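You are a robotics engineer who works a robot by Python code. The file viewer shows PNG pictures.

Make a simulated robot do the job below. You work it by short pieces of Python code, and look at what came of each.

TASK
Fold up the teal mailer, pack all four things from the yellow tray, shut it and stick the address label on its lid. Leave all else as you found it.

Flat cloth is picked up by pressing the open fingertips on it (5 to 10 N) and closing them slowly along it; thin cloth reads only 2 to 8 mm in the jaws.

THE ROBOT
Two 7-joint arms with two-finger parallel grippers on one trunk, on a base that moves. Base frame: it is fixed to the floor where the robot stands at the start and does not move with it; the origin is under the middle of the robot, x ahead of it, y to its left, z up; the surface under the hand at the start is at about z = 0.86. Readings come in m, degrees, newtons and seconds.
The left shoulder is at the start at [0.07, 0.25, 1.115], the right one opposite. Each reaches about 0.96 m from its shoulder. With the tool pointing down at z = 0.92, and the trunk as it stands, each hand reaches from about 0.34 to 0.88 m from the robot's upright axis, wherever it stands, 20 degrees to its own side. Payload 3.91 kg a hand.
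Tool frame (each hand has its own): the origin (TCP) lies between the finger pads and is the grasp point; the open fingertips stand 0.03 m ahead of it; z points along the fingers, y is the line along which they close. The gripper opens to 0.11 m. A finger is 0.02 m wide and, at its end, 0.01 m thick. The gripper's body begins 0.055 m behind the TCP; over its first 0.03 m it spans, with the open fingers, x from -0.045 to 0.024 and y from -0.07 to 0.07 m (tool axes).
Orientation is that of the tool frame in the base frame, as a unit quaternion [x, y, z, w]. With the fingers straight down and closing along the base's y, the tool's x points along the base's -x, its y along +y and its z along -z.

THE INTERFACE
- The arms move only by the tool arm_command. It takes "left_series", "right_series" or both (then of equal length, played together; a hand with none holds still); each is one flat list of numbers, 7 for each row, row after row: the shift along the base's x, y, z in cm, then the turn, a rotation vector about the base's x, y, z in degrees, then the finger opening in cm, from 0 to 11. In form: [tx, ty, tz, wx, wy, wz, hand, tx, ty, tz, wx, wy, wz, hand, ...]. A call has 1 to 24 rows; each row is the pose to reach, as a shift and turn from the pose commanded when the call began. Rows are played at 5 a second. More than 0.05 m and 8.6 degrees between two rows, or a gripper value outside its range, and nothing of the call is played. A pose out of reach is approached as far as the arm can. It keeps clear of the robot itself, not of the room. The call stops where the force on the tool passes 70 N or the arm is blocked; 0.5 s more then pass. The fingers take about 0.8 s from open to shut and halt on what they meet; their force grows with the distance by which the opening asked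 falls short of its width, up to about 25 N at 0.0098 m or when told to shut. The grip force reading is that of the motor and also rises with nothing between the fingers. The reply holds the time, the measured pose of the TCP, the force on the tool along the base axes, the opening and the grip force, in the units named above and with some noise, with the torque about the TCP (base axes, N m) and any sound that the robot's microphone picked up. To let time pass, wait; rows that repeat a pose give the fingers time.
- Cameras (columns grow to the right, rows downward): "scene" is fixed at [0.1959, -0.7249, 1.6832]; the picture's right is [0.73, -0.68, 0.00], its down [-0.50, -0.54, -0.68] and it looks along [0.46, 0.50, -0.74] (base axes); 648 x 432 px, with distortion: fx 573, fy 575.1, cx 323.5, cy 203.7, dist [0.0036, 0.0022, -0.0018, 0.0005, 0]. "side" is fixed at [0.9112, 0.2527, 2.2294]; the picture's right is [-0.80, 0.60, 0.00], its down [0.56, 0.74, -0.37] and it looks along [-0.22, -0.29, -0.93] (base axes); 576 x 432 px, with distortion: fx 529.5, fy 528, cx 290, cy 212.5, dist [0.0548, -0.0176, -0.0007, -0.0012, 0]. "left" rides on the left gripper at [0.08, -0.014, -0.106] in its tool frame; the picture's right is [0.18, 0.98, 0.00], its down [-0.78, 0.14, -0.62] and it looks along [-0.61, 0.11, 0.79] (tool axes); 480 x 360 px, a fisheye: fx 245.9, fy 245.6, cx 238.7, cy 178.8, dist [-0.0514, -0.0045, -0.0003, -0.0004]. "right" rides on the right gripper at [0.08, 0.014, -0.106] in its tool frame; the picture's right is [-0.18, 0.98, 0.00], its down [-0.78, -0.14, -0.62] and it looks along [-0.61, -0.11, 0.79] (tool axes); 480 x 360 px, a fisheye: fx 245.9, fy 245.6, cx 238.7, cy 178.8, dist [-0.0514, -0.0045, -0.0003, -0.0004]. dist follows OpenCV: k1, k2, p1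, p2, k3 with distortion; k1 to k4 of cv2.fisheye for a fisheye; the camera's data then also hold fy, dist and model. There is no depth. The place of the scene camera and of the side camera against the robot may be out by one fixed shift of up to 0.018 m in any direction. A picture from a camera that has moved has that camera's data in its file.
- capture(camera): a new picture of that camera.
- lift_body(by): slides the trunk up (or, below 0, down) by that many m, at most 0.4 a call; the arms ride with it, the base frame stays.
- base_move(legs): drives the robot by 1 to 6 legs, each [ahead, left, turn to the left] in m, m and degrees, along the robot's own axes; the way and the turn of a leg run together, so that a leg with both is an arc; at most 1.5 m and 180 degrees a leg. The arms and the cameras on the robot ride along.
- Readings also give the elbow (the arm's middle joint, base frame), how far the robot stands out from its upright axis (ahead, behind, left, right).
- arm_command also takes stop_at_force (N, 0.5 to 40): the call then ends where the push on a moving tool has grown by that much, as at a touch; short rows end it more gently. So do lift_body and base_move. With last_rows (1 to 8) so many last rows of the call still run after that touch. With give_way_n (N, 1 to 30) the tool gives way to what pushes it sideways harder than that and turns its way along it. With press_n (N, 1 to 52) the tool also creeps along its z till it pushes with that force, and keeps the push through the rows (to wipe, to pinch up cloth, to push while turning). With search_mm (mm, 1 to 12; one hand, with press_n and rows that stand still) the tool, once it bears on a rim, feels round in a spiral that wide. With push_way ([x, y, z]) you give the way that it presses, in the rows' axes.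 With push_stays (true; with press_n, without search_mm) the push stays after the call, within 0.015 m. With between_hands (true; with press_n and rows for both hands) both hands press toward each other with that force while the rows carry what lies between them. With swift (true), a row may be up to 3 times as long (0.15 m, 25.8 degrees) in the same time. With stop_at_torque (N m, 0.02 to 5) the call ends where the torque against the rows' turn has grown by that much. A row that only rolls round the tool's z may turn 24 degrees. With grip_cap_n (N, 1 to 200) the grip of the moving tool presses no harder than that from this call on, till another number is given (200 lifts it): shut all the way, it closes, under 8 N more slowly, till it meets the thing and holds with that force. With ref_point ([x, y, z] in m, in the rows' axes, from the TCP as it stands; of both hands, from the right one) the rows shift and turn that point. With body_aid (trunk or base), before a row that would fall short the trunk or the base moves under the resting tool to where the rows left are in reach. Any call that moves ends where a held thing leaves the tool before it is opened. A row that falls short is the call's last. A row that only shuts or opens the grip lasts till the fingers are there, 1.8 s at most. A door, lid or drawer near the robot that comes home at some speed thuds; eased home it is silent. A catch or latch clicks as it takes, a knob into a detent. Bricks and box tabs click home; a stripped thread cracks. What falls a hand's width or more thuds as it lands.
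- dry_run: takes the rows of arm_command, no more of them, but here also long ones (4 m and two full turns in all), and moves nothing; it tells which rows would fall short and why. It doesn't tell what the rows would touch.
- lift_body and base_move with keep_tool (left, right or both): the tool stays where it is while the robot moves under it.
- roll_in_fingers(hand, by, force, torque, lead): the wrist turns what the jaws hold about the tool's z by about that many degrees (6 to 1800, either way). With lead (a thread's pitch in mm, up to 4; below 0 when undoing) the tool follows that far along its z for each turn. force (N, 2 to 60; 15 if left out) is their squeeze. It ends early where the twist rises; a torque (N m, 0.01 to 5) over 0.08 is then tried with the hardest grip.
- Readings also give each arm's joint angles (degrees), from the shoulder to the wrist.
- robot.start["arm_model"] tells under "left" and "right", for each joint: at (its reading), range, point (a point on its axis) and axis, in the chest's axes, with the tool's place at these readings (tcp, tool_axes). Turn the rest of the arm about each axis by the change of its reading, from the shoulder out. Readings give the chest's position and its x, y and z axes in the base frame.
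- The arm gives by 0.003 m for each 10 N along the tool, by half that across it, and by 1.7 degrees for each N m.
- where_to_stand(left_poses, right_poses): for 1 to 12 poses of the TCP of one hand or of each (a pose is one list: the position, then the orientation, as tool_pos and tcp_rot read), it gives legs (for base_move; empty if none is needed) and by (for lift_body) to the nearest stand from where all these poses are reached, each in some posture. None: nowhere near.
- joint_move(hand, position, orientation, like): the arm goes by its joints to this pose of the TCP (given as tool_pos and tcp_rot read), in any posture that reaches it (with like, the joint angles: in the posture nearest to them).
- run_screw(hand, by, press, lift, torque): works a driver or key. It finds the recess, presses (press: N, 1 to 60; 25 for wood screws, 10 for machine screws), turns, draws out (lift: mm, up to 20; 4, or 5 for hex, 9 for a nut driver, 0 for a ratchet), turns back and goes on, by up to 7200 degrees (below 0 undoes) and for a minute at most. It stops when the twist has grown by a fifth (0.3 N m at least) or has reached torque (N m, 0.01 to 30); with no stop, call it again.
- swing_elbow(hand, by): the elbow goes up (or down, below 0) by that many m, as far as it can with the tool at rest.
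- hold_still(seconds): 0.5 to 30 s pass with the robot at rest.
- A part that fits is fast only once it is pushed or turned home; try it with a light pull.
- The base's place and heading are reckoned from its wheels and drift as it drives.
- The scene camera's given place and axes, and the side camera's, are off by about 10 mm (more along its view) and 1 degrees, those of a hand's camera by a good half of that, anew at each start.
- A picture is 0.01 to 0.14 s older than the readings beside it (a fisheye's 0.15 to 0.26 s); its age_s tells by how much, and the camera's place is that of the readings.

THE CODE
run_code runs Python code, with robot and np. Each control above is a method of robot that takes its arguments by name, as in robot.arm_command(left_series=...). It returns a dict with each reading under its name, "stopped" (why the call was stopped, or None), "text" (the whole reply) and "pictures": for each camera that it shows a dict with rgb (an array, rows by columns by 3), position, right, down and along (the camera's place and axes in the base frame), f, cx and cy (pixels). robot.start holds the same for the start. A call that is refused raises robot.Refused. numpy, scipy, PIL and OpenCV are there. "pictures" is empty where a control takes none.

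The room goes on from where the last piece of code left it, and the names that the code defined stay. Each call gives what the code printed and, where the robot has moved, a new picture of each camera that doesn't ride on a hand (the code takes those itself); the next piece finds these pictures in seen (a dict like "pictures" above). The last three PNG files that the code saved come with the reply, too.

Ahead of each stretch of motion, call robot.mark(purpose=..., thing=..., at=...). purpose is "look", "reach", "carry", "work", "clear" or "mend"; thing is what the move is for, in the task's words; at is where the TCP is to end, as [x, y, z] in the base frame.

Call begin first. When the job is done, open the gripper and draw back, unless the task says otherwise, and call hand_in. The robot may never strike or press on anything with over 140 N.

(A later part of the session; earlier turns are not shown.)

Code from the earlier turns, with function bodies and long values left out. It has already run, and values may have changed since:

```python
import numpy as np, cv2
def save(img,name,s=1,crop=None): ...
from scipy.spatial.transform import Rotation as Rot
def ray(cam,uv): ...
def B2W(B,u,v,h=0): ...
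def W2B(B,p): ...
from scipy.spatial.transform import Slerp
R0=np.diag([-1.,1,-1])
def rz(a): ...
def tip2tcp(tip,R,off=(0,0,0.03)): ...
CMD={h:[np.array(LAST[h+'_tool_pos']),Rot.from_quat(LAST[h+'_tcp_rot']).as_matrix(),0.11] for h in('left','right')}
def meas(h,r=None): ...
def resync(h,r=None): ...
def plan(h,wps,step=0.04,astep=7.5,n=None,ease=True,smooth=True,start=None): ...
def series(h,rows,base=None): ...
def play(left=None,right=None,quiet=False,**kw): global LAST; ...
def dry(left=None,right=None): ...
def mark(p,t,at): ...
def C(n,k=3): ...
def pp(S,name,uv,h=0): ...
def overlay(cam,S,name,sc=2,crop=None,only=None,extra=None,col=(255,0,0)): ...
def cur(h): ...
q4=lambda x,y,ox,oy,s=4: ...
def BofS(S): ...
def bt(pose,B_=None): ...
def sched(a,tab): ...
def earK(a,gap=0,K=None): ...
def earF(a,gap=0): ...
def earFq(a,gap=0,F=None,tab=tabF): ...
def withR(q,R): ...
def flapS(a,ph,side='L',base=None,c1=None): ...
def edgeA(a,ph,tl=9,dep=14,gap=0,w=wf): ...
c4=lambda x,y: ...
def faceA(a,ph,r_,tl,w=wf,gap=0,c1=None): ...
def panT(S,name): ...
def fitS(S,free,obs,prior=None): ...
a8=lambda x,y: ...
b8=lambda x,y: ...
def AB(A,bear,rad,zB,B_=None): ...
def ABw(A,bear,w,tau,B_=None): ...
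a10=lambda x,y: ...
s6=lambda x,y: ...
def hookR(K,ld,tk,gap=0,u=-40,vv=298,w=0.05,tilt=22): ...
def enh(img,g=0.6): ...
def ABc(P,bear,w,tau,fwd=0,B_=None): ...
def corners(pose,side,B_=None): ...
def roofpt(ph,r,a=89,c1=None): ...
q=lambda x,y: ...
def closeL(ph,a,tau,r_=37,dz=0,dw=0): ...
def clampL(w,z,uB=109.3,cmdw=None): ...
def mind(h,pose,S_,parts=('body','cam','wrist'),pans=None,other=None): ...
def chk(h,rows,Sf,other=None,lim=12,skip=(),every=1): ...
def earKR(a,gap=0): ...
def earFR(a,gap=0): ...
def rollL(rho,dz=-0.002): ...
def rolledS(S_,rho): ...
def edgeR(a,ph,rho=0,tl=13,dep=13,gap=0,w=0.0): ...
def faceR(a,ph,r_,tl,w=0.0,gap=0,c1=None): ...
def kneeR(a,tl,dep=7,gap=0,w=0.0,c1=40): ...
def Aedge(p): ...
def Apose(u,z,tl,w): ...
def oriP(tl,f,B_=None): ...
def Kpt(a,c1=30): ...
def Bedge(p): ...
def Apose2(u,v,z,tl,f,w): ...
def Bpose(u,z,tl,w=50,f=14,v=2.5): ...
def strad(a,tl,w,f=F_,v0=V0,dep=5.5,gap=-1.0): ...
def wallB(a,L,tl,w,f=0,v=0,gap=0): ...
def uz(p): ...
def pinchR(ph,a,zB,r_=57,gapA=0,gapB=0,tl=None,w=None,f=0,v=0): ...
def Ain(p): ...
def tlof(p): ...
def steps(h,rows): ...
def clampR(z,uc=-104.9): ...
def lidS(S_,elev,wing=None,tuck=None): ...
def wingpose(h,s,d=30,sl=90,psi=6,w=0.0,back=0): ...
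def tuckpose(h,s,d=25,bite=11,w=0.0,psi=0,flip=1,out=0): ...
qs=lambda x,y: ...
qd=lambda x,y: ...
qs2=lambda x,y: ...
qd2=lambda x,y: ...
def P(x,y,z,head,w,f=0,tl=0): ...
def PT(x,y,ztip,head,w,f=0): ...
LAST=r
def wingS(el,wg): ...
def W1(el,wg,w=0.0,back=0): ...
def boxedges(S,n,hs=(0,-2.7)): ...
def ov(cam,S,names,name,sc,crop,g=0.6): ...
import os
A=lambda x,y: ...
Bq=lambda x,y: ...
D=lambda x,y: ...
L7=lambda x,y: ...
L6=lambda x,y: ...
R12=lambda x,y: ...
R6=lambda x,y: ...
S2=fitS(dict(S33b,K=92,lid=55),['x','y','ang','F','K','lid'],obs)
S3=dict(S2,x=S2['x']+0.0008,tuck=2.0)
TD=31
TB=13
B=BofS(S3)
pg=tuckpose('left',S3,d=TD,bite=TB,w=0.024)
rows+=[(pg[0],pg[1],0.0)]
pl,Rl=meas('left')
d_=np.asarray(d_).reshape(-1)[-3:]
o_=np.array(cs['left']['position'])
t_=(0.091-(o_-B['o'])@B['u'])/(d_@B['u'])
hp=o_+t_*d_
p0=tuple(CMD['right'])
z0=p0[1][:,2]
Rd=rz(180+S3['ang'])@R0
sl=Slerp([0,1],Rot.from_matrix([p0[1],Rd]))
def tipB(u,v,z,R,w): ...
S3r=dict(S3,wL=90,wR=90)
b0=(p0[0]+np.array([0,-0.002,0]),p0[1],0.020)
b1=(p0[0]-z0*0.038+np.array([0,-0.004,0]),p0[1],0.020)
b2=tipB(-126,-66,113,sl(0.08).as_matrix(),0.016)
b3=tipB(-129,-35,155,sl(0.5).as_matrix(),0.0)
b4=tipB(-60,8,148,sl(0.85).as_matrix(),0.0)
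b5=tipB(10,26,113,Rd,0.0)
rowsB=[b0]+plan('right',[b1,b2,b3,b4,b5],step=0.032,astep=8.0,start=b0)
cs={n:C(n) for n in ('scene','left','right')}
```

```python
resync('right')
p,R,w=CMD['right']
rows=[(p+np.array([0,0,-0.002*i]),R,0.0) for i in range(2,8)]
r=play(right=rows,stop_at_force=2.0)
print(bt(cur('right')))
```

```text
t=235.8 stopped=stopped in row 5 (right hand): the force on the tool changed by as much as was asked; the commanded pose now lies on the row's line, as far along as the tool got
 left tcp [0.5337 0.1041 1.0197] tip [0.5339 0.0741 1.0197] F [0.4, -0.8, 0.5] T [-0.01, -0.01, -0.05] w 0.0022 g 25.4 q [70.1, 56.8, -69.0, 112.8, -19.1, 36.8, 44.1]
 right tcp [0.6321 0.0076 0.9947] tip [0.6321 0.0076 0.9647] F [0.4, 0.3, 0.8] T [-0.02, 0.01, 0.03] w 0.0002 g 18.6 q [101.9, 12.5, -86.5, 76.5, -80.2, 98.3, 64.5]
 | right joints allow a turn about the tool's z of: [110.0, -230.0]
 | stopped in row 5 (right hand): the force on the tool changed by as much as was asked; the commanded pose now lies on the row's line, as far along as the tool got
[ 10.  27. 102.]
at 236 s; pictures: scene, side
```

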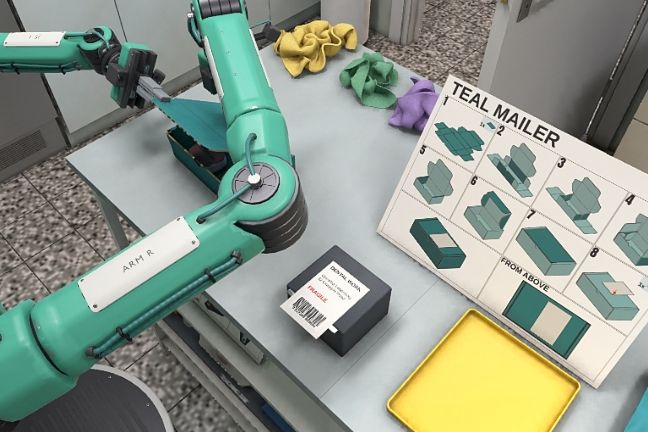

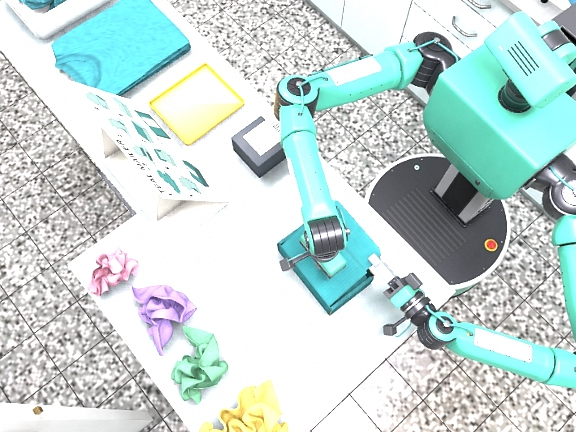

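```python
resync('left'); resync('right'); CMD['left'][2]=0.0; CMD['right'][2]=0.0
pl,Rl,_=CMD['left']; PL0=(pl.copy(),Rl.copy()); PR0=(CMD['right'][0].copy(),CMD['right'][1].copy())
HT=pl+Rl@np.array([0.032,-0.0003,0.016]); print('tuck hinge',HT,(W2B(B,HT)*1000).round(1))
def rot_about(pose,c,ax,deg,w=0.0):
    Q=Rot.from_rotvec(np.asarray(ax)*np.radians(deg)).as_matrix()
    return (c+Q@(pose[0]-c),Q@pose[1],w)
ths=[4,11,19,27,35,43,51,59,67,75,82,87,90]
rows=[rot_about(PL0,HT,B['u'],-t) for t in ths]
print(steps('left',rows))
chk('left',rows,lambda i:dict(S3r,tuck=2+ths[i]),other=tuple(CMD['right']),lim=10,skip=('tuck',),every=3)
r=robot.dry_run(left_series=series('left',rows)); print(r['text'])
if 'every row' in r['text']:
    mark('work','teal mailer: fold the lid tuck',rows[-1][0])
    r=play(left=rows)
    cs={n:C(n) for n in ('scene','left','right')}
    Sx=dict(S3r,tuck=92)
    overlay(dict(cs['left'],rgb=enh(cs['left']['rgb'],0.7)),Sx,'a.png',sc=4,crop=(110,40,370,280),only=('lid','tuck','wL','F','oL'))
    overlay(cs['right'],Sx,'b.png',sc=2.5,only=('lid','tuck','K','oL','oR'))
    overlay(cs['scene'],Sx,'c.png',sc=7,crop=(120,80,260,210),only=('lid','tuck','F','oL'))
```

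```text
tuck hinge [0.56111182 0.08830547 1.00299027] [ 91.8 -42.8 139.8]
[(2, np.float64(4.0)), (4, np.float64(7.0)), (4, np.float64(8.0)), (4, np.float64(8.0)), (4, np.float64(8.0)), (4, np.float64(8.0)), (4, np.float64(8.0)), (4, np.float64(8.0)), (4, np.float64(8.0)), (4, np.float64(8.0)), (4, np.float64(7.0)), (3, np.float64(5.0)), (2, np.float64(3.0))]
0 [ 78. -71. 155.] w0 [] [69, 56, -68, 112, -20, 37, 41]  elb [0.3  0.58 0.97]
3 [ 78. -75. 142.] w0 [] [63, 56, -63, 113, -25, 38, 21]  elb [0.29 0.57 0.95]
6 [ 78. -73. 129.] w0 [] [57, 54, -57, 112, -31, 40, 0]  elb [0.29 0.57 0.92]
9 [ 78. -66. 118.] w0 ['tip-/wL 10', 'fin-/wL 4'] [52, 51, -51, 111, -36, 42, -22]  elb [0.29 0.55 0.9 ]
12 [ 78. -59. 112.] w0 ['tip-/wL 4', 'fin-/wL 1'] [50, 49, -48, 110, -39, 44, -35]  elb [0.29 0.55 0.88]
every row is in reach
t=238.9 stopped=None
 left tcp [0.5425 0.1029 0.9754] tip [0.5429 0.0729 0.9754] F [-0.6, 1.1, 0.5] T [-0.11, 0.22, 0.07] w 0.0022 g 24.8 q [49.5, 49.6, -47.7, 110.3, -39.2, 43.8, -34.5]
 right tcp [0.6311 0.0083 0.9972] tip [0.6311 0.0083 0.9672] F [1.1, 0.1, 3.4] T [-0.03, 0.04, -0.02] w 0.0002 g 19.1 q [102.1, 12.5, -86.4, 76.6, -80.0, 98.5, 64.6]
 | left joints allow a turn about the tool's z of: [160.0, -280.0]
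at 239 s; pictures: scene, side, a.png, b.png, c.png
```

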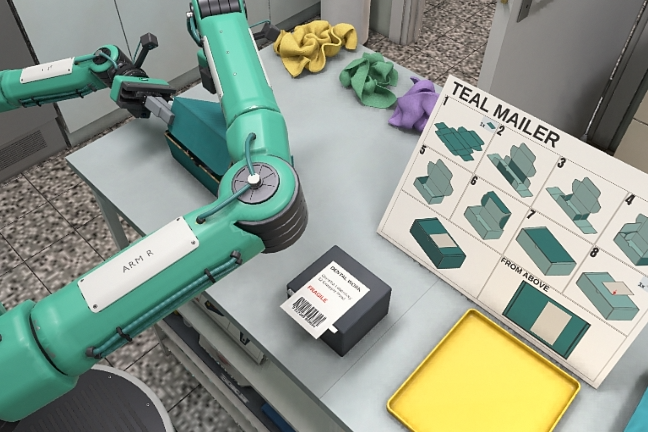

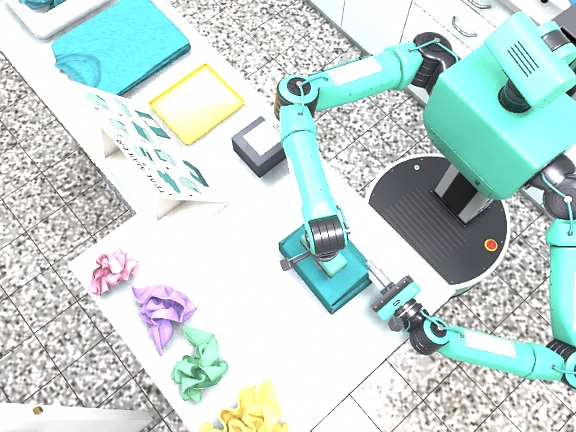

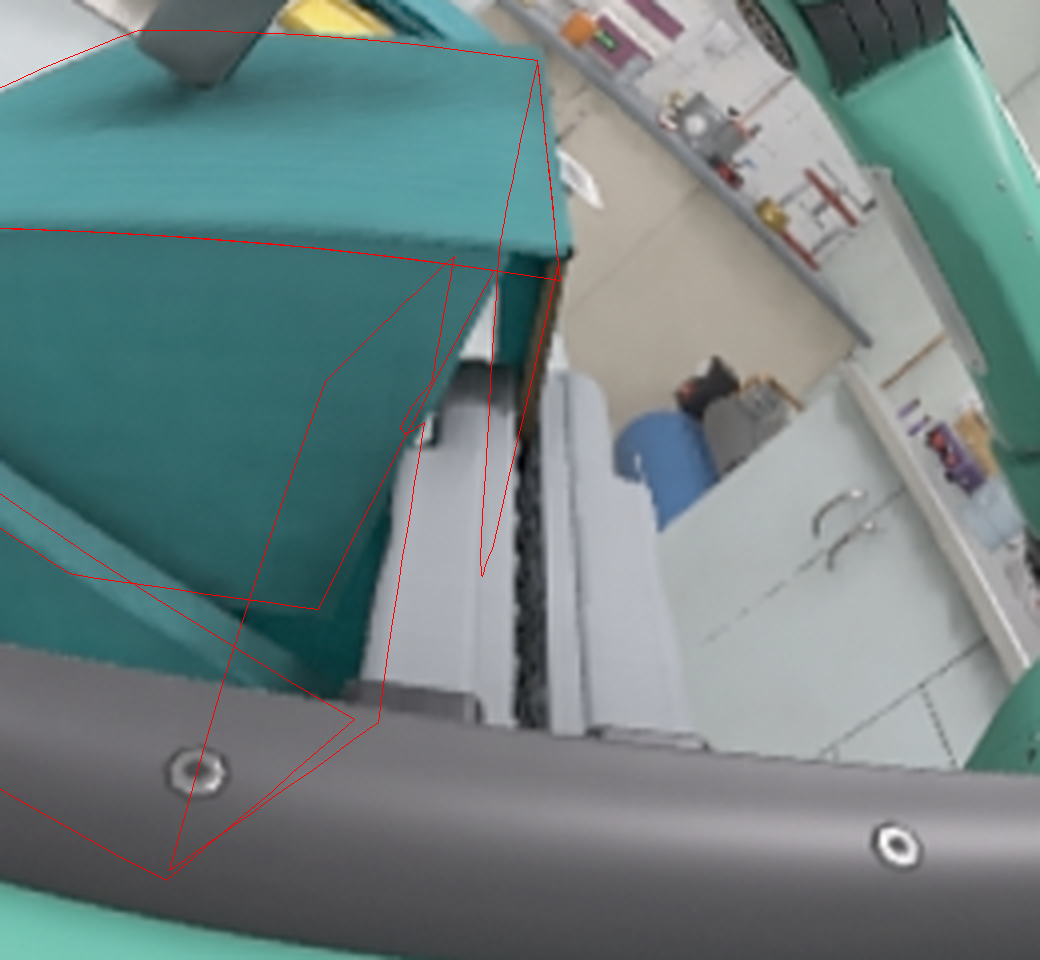

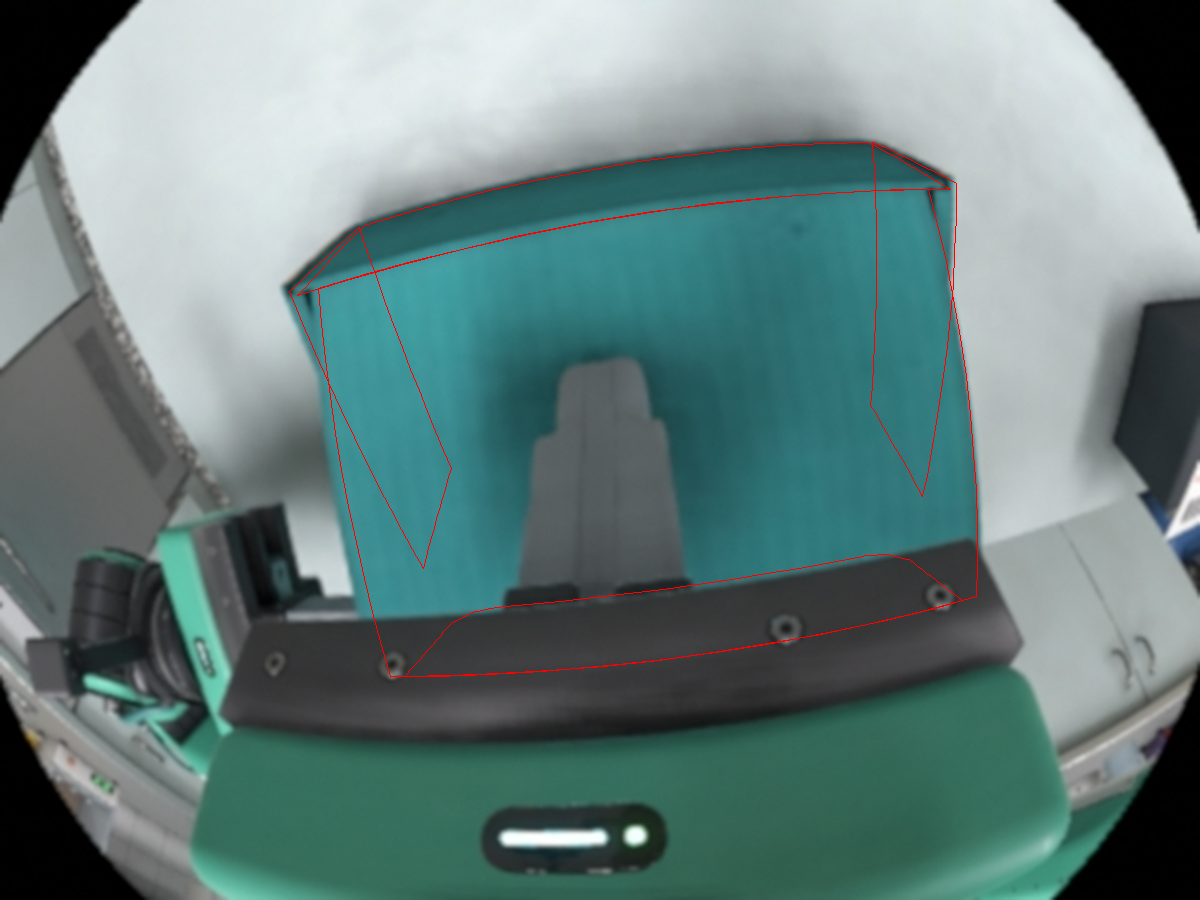

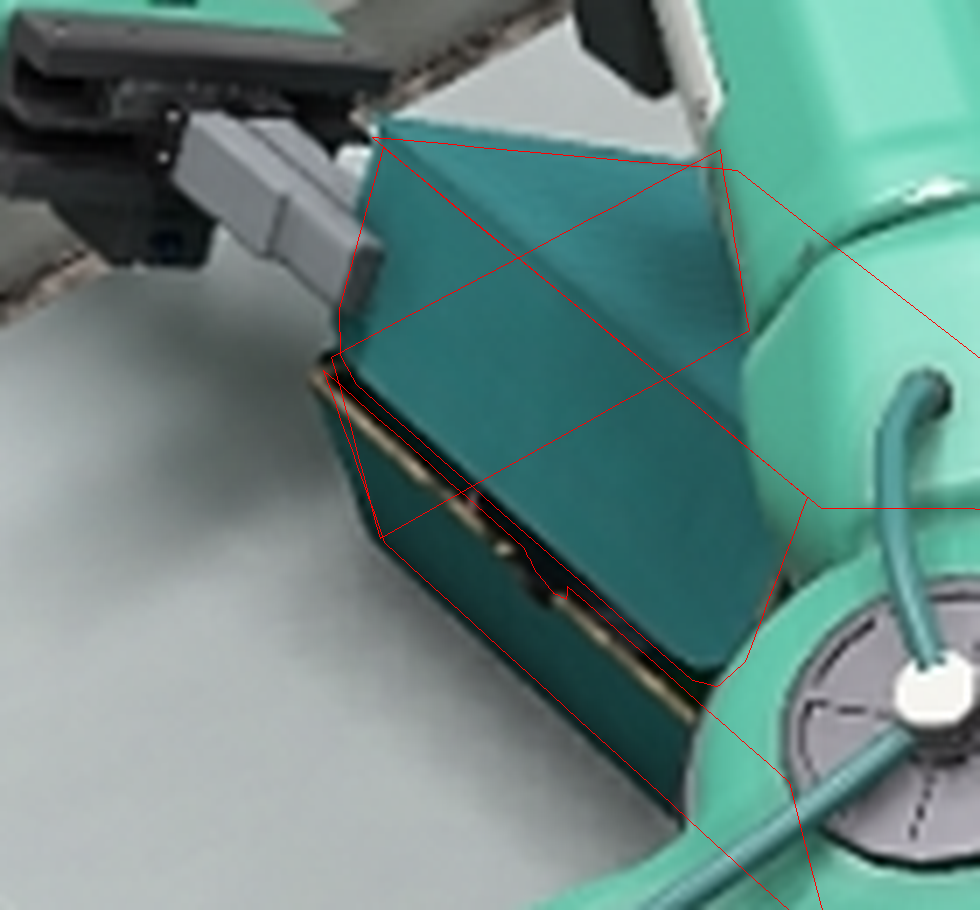

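```python
cs={n:C(n,6) for n in ('scene','side','left','right')}
save(enh(cs['left']['rgb'],0.6),'a.png',10,crop=(180,90,280,200))
save(enh(cs['scene']['rgb'],0.6),'b.png',12,crop=(155,90,240,200))
save(enh(cs['side']['rgb'],1.5),'c.png',12,crop=(335,235,410,320))
print(LAST['text'])
```

```text
t: 238.9
left_tool_pos: [0.5425, 0.1029, 0.9754]
left_tcp_rot: [0.619, -0.342, 0.35, 0.614]
left_force: [-0.6, 1.1, 0.5]
left_wrist_torque: [-0.11, 0.22, 0.07]
left_width: 0.0022
left_gripper_force: 24.8
left_joint angles: [49.5, 49.6, -47.7, 110.3, -39.2, 43.8, -34.5]
left_elbow: [0.2833, 0.5446, 0.878]
right_tool_pos: [0.6311, 0.0083, 0.9972]
right_tcp_rot: [1.0, 0.007, 0.0, 0.0]
right_force: [1.1, 0.1, 3.4]
right_wrist_torque: [-0.03, 0.04, -0.02]
right_width: 0.0002
right_gripper_force: 19.1
right_joint angles: [102.1, 12.5, -86.4, 76.6, -80.0, 98.5, 64.6]
right_elbow: [0.4561, -0.3154, 1.1309]
left joints allow a turn about the tool's z of: [160.0, -280.0]
trunk travel left (down, up): [-0.482, 0.458]
robot x, y, heading: [0.0008, 0.0024, -0.2]
stands out: [0.739, 0.29, 0.632, 0.388]
chest position: [0.0042, 0.0007, 1.0454]
chest axes: [[1.0, 0.0001, -0.0041], [-0.0001, 1.0, -0.0012], [0.0041, 0.0012, 1.0]]
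at 239 s; pictures: a.png, b.png, c.png
```

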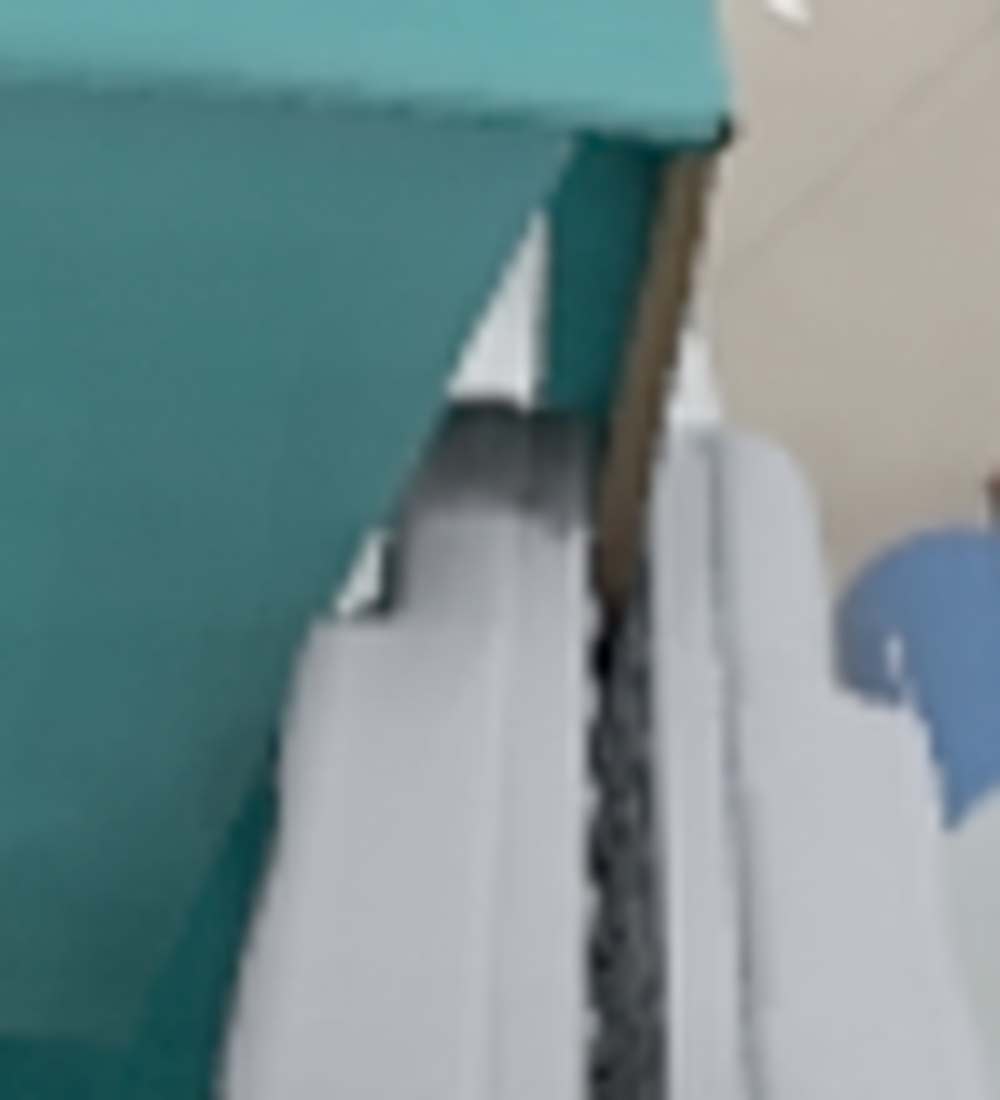

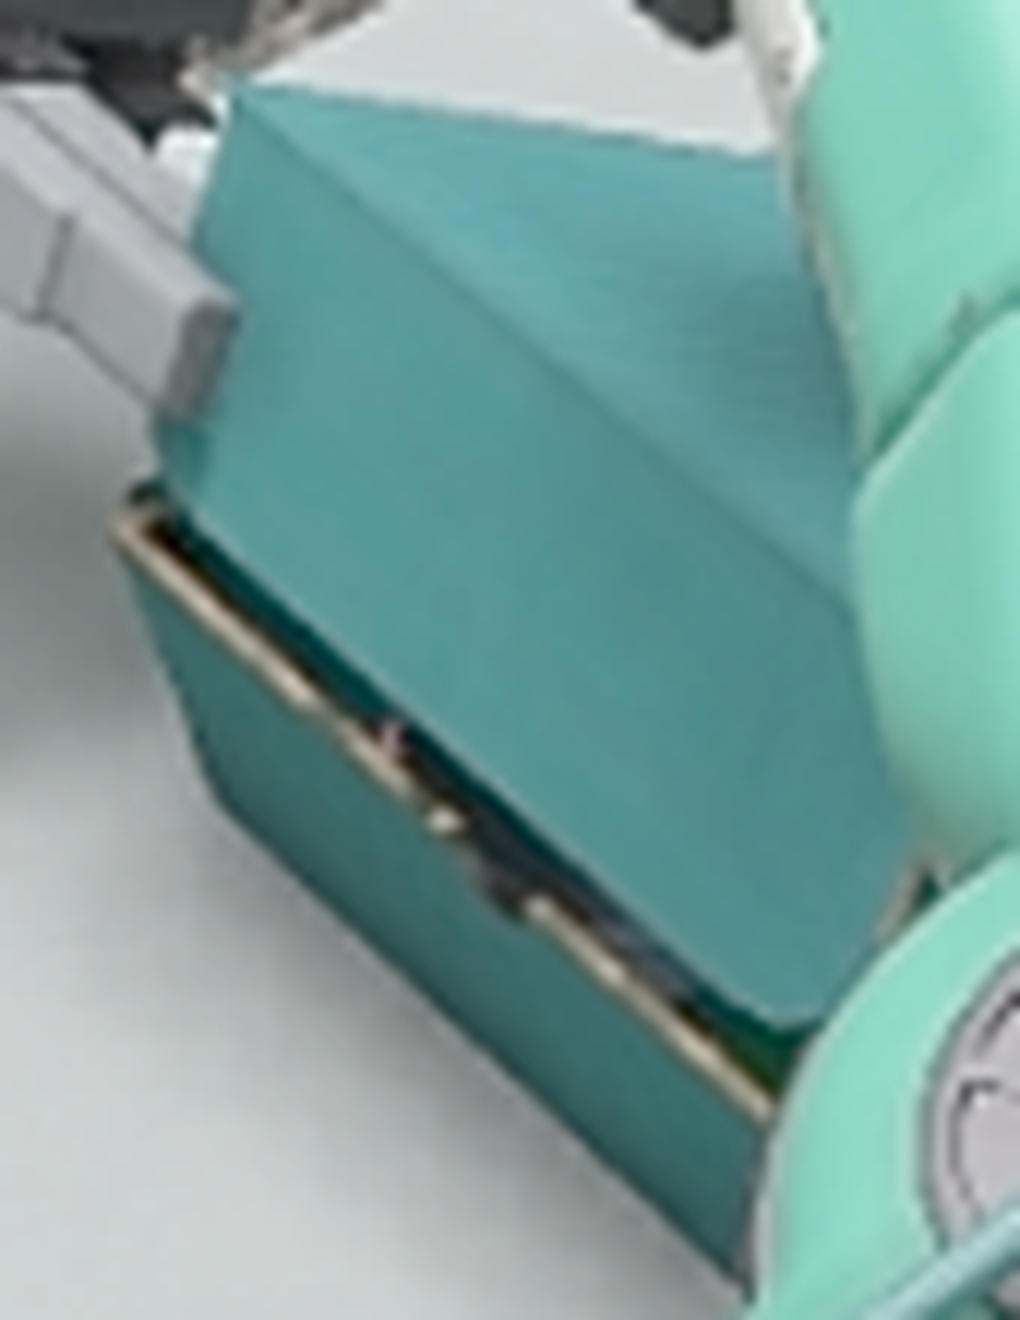

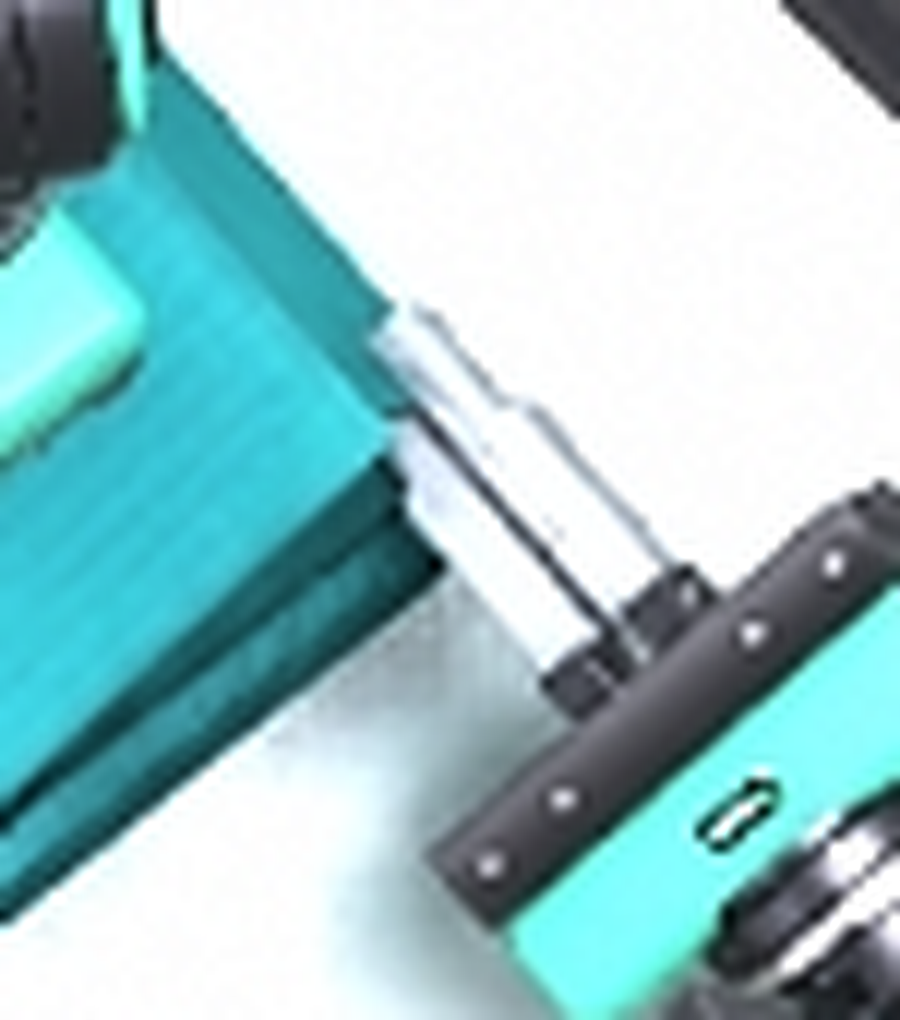

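```python
pl,Rl=meas('left'); cl=cs['left']; o_=(np.array(cl['position'])-pl)@Rl*1000
def tl(px,axis,val):
    d=ray(cl,px)[0]@Rl; return (o_+(val-o_[axis])/d[axis]*d).round(1)
Z=lambda x,y:q4(x,y,180,90,10)
for n,q in dict(stepcorner=(312,628),thinback=(400,605),tip_in=(585,410),tip_out=(665,428),outer_step=(915,715),outer_thin=(835,680),tuckedge=(615,600)).items(): print(n,tl(Z(*q),0,10))
for zz in (5,7,9):
    print('wing edge z',zz,tl(Z(575,135),2,zz),tl(Z(450,390),2,zz),tl(Z(335,605),2,zz),tl(Z(150,1000),2,zz),'lid corner',tl(Z(728,135),2,zz+1))
print('tuck top',tl(Z(692,150),2,16))
# scene: tuck tip and front wall top
E=lambda x,y:q4(x,y,155,90,12)
for u,qa,qb in ((75,(195,510),(170,580)),(-75,(760,1020),(740,1088))):
    pass
Sx=dict(S3r,tuck=91)
obs=[(cs['scene'],'F',(105,-134.2,-1.35),E(118,528)),(cs['scene'],'F',(105,-66.1,-2.7),E(222,808)),(cs['scene'],'F',(-10,-134.2,-1.35),E(535,905)),(cs['scene'],'F',(10,-134.2,-1.35),E(450,822)),
     (cs['scene'],'lid',(96.6,263.2,-2.7),E(230,85)),(cs['scene'],'tuck',(-75,323,-2.7),E(770,1025)),(cs['scene'],'tuck',(75,323,-2.7),E(195,510))]
R25=lambda x,y:q4(x,y,0,0,2.5)
obs+=[(cs['right'],'oL',(176,66,-2.7),R25(285,287)),(cs['right'],'oR',(-176,66,-2.7),R25(952,182)),(cs['right'],'oL',(107.6,66,-2.7),R25(355,225)),(cs['right'],'oR',(-107.6,66,-2.7),R25(878,141)),
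      (cs['right'],'lid',(96.6,134.6,-2.7),R25(310,288)),(cs['right'],'lid',(-96.6,134.6,-2.7),R25(930,183)),(cl,'lid',(96.6,263.2,-1.35),Z(728,135))]
S4=fitS(Sx,['x','y','ang','F','K','lid','tuck'],obs,prior={'F':(86.3,1.0),'tuck':(91,1.0)})
B4=BofS(S4)
for n,uv,h in (('lid',(0,134.6),0),('lid',(0,263.2),0),('tuck',(0,323),-2.7),('F',(0,-134.2),0)): print(n,(W2B(B4,pp(S4,n,[uv],h=h))*1000).round(1))
ov(cs['right'],S4,['K','oR','sR','lid'],'a.png',9,(330,45,400,115))
ov(cs['right'],S4,['K','oL','sL','lid'],'b.png',9,(100,75,170,145))
ov(cs['scene'],S4,['F','tuck','lid'],'c.png',8,(155,90,240,200))
os.remove('t1.png'); os.remove('t2.png')
```

```text
stepcorner [ 10.  -16.4  -1.4]
thinback [ 10.  -12.3   2. ]
tip_in [10.  -3.1 27.5]
tip_out [10.   1.7 26.9]
outer_step [10.  14.  -0.6]
outer_thin [10.  10.   1.5]
tuckedge [10.  -1.4  5.8]
wing edge z 5 [35.1 -8.   5. ] [ 20.8 -11.6   5. ] [  7.6 -15.6   5. ] [-20.9 -23.1   5. ] lid corner [36.1 -0.9  6. ]
wing edge z 7 [34.4 -7.9  7. ] [ 19.9 -11.6   7. ] [  6.4 -15.6   7. ] [-22.7 -23.3   7. ] lid corner [35.4 -0.7  8. ]
wing edge z 9 [33.7 -7.8  9. ] [ 18.9 -11.5   9. ] [  5.2 -15.7   9. ] [-24.4 -23.4   9. ] lid corner [34.8 -0.5 10. ]
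tuck top [31.5 -1.4 16. ]
{'x': 0.6055, 'y': -0.0026, 'ang': 0.9, 'F': 84.9, 'K': 91.8, 'lid': 54.4, 'tuck': 92.0} res [0.1 0.3 0.4 0.9 0.3 0.9 1.1 0.4 0.1 0.  1.1 0.3 1.4 0.5 1.2 2.9 3.9 0.3
 1.  1.7 0.2 0.1 1.  0.2 0.1 0.6 1.7 0.2 1.4 1. ]
lid [[-0.  64.  68.5]]
lid [[ -0.  -42.9 140.1]]
tuck [[ -0.  -76.7  90.7]]
F [[ -0.  -72.1  67.8]]
at 239 s; pictures: a.png, b.png, c.png
```

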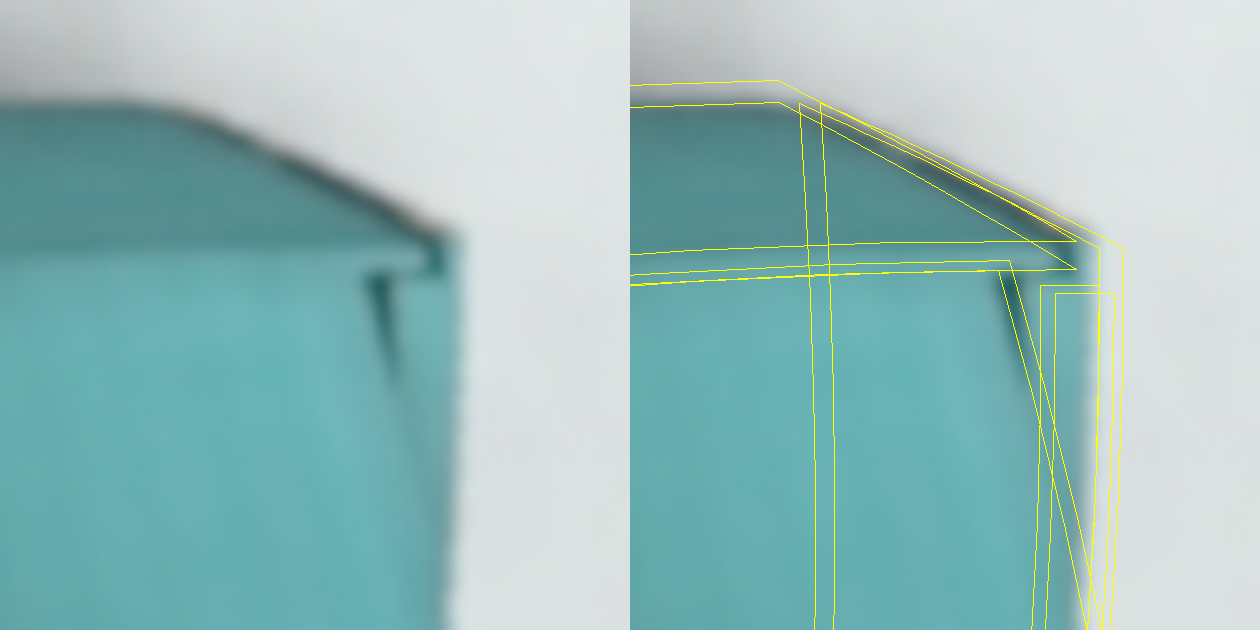

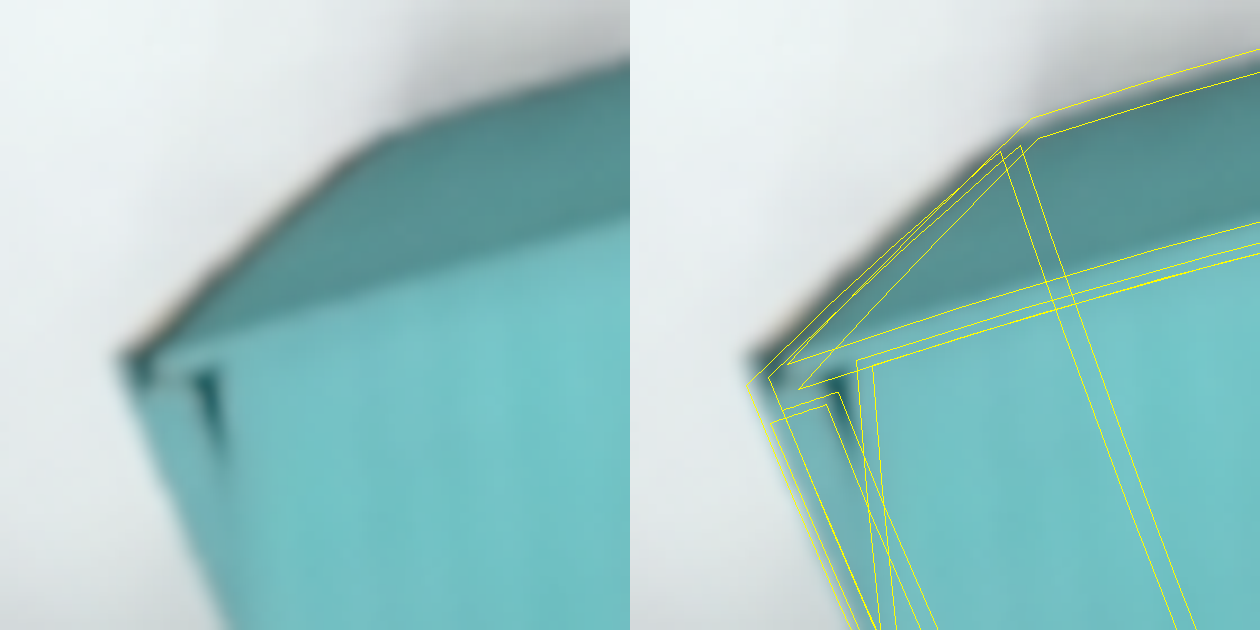

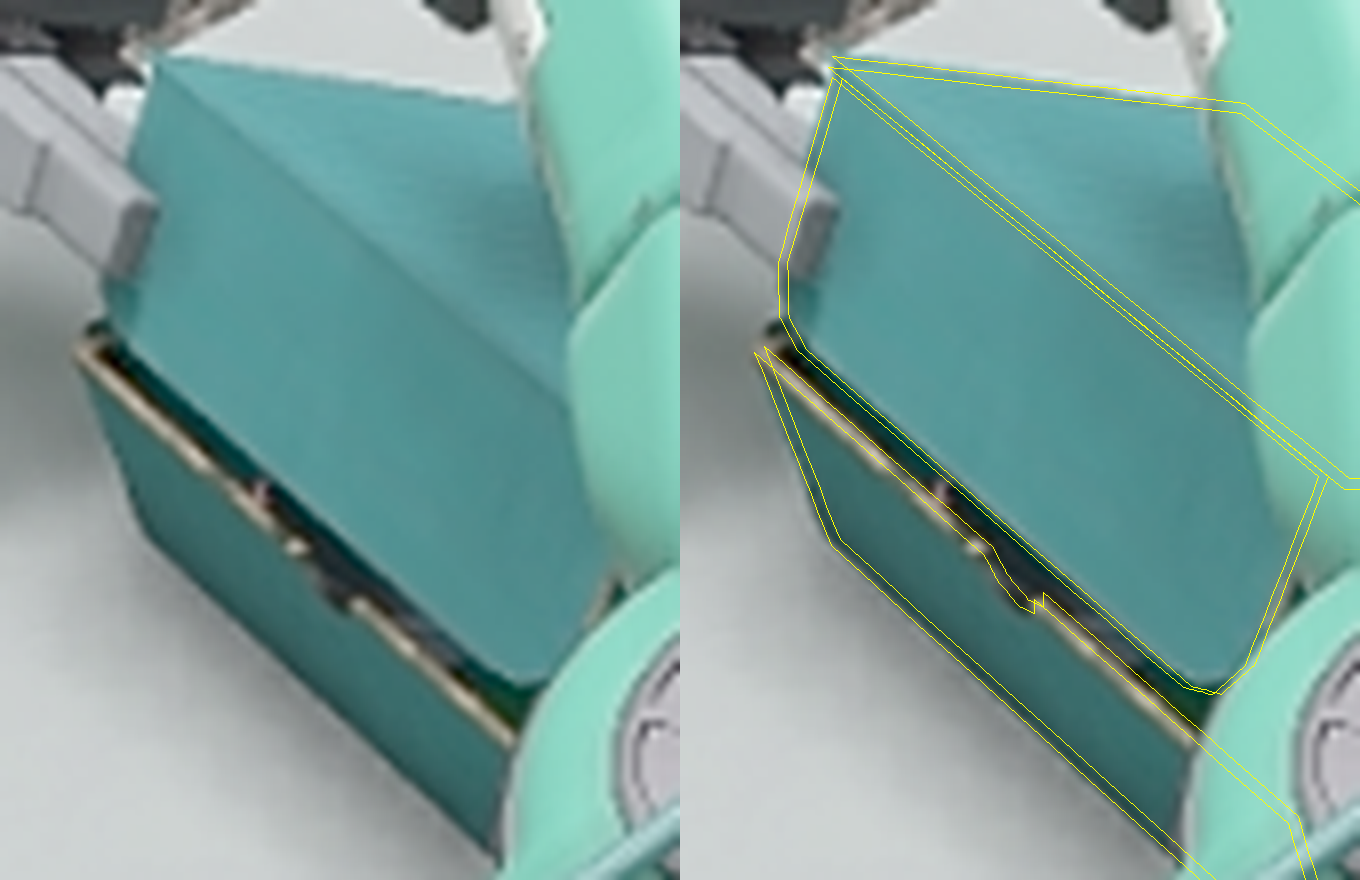

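```python
B=B4
HL=pp(S4,'lid',[(0,134.6)])[0]-np.array([0,0,0.0005]); EL4=180-S4['K']-S4['lid']; print(EL4,HL)
def both(th,de,dv,pr):
    l=rot_about(PL0,HT,B['u'],-th); l=rot_about(l,HL,B['u'],-de); l=(l[0]+B['v']*dv if np.linalg.norm(B['v'])>0.5 else None,l[1],0.0)
    c0=PR0[0]+np.array([-0.008,0,-0.03]); c=rot_about((c0,PR0[1]),HL,B['u'],-de)[0]
    r_=(PR0[0]+(c-c0)+B['v']*dv-np.array([0,0,pr]),PR0[1],0.0)
    return l,r_
print(B, np.abs(both(90,0,0,0)[0][0]-CMD['left'][0]).max())
seq=[(92,0.2,0.000,0.0012),(94,0.8,0.0015,0.002),(95,1.6,0.004,0.002),(95,2.5,0.0062,0.002),(95,3.0,0.007,0.002)]
LR=[both(*q) for q in seq]
print([bt(l) for l,_ in LR],[bt(r_) for _,r_ in LR]); print(steps('left',[l for l,_ in LR]),steps('right',[x for _,x in LR]))
```

```text
33.82913351341674 [ 0.66945778 -0.00155932  0.93116682]
{'o': array([ 0.6054978 , -0.00257554,  0.8632    ]), 'v': array([0.9998738 , 0.01588638, 0.        ]), 'u': array([-0.01588638,  0.9998738 ,  0.        ]), 'ang': 0.9102608588397307} 4.015435321169658e-05
[array([ 78., -59., 111.]), array([ 78., -57., 110.]), array([ 78., -54., 108.]), array([ 78., -53., 106.]), array([ 78., -52., 105.])] [array([ 10.,  27., 100.]), array([10., 28., 99.]), array([10., 30., 98.]), array([10., 32., 97.]), array([10., 32., 97.])]
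[(1, np.float64(2.2)), (3, np.float64(2.6)), (3, np.float64(1.8)), (2, np.float64(0.9)), (1, np.float64(0.5))] [(1, np.float64(0.0)), (2, np.float64(0.0)), (2, np.float64(0.0)), (2, np.float64(0.0)), (1, np.float64(0.0))]
at 239 s; pictures: none, as the robot has not moved
```

```python
mark('work','teal mailer: bring the tuck in behind the front wall',LR[-1][0][0])
r=play(left=[l for l,_ in LR],right=[x for _,x in LR])
cs={n:C(n,6) for n in ('scene','side','left','right')}
S5=dict(S4,K=86,lid=180-86-30.8,tuck=97)
ov(cs['right'],S5,['K','oR','sR','lid'],'a.png',9,(330,45,400,115))
ov(cs['right'],S5,['K','oL','sL','lid'],'b.png',9,(100,75,170,145))
ov(cs['scene'],S5,['F','tuck','lid'],'c.png',8,(155,90,240,200))
os.remove('t1.png'); os.remove('t2.png')
```

```text
t=240.1 stopped=None
 left tcp [0.5504 0.1028 0.9683] tip [0.5506 0.0728 0.9683] F [-2.6, 1.9, 0.6] T [-0.13, 0.23, -0.13] w 0.0022 g 24.9 q [47.8, 47.8, -45.8, 108.5, -40.9, 45.9, -42.6]
 right tcp [0.6365 0.0058 0.9922] tip [0.6365 0.0058 0.9622] F [0.9, -1.2, 4.3] T [-0.05, 0.04, 0.03] w 0.0002 g 18.8 q [101.7, 12.3, -86.7, 75.7, -80.4, 98.2, 63.7]
 | left joints allow a turn about the tool's z of: [150.0, -290.0]
 | right joints allow a turn about the tool's z of: [110.0, -230.0]
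at 240 s; pictures: scene, side, a.png, b.png, c.png
```

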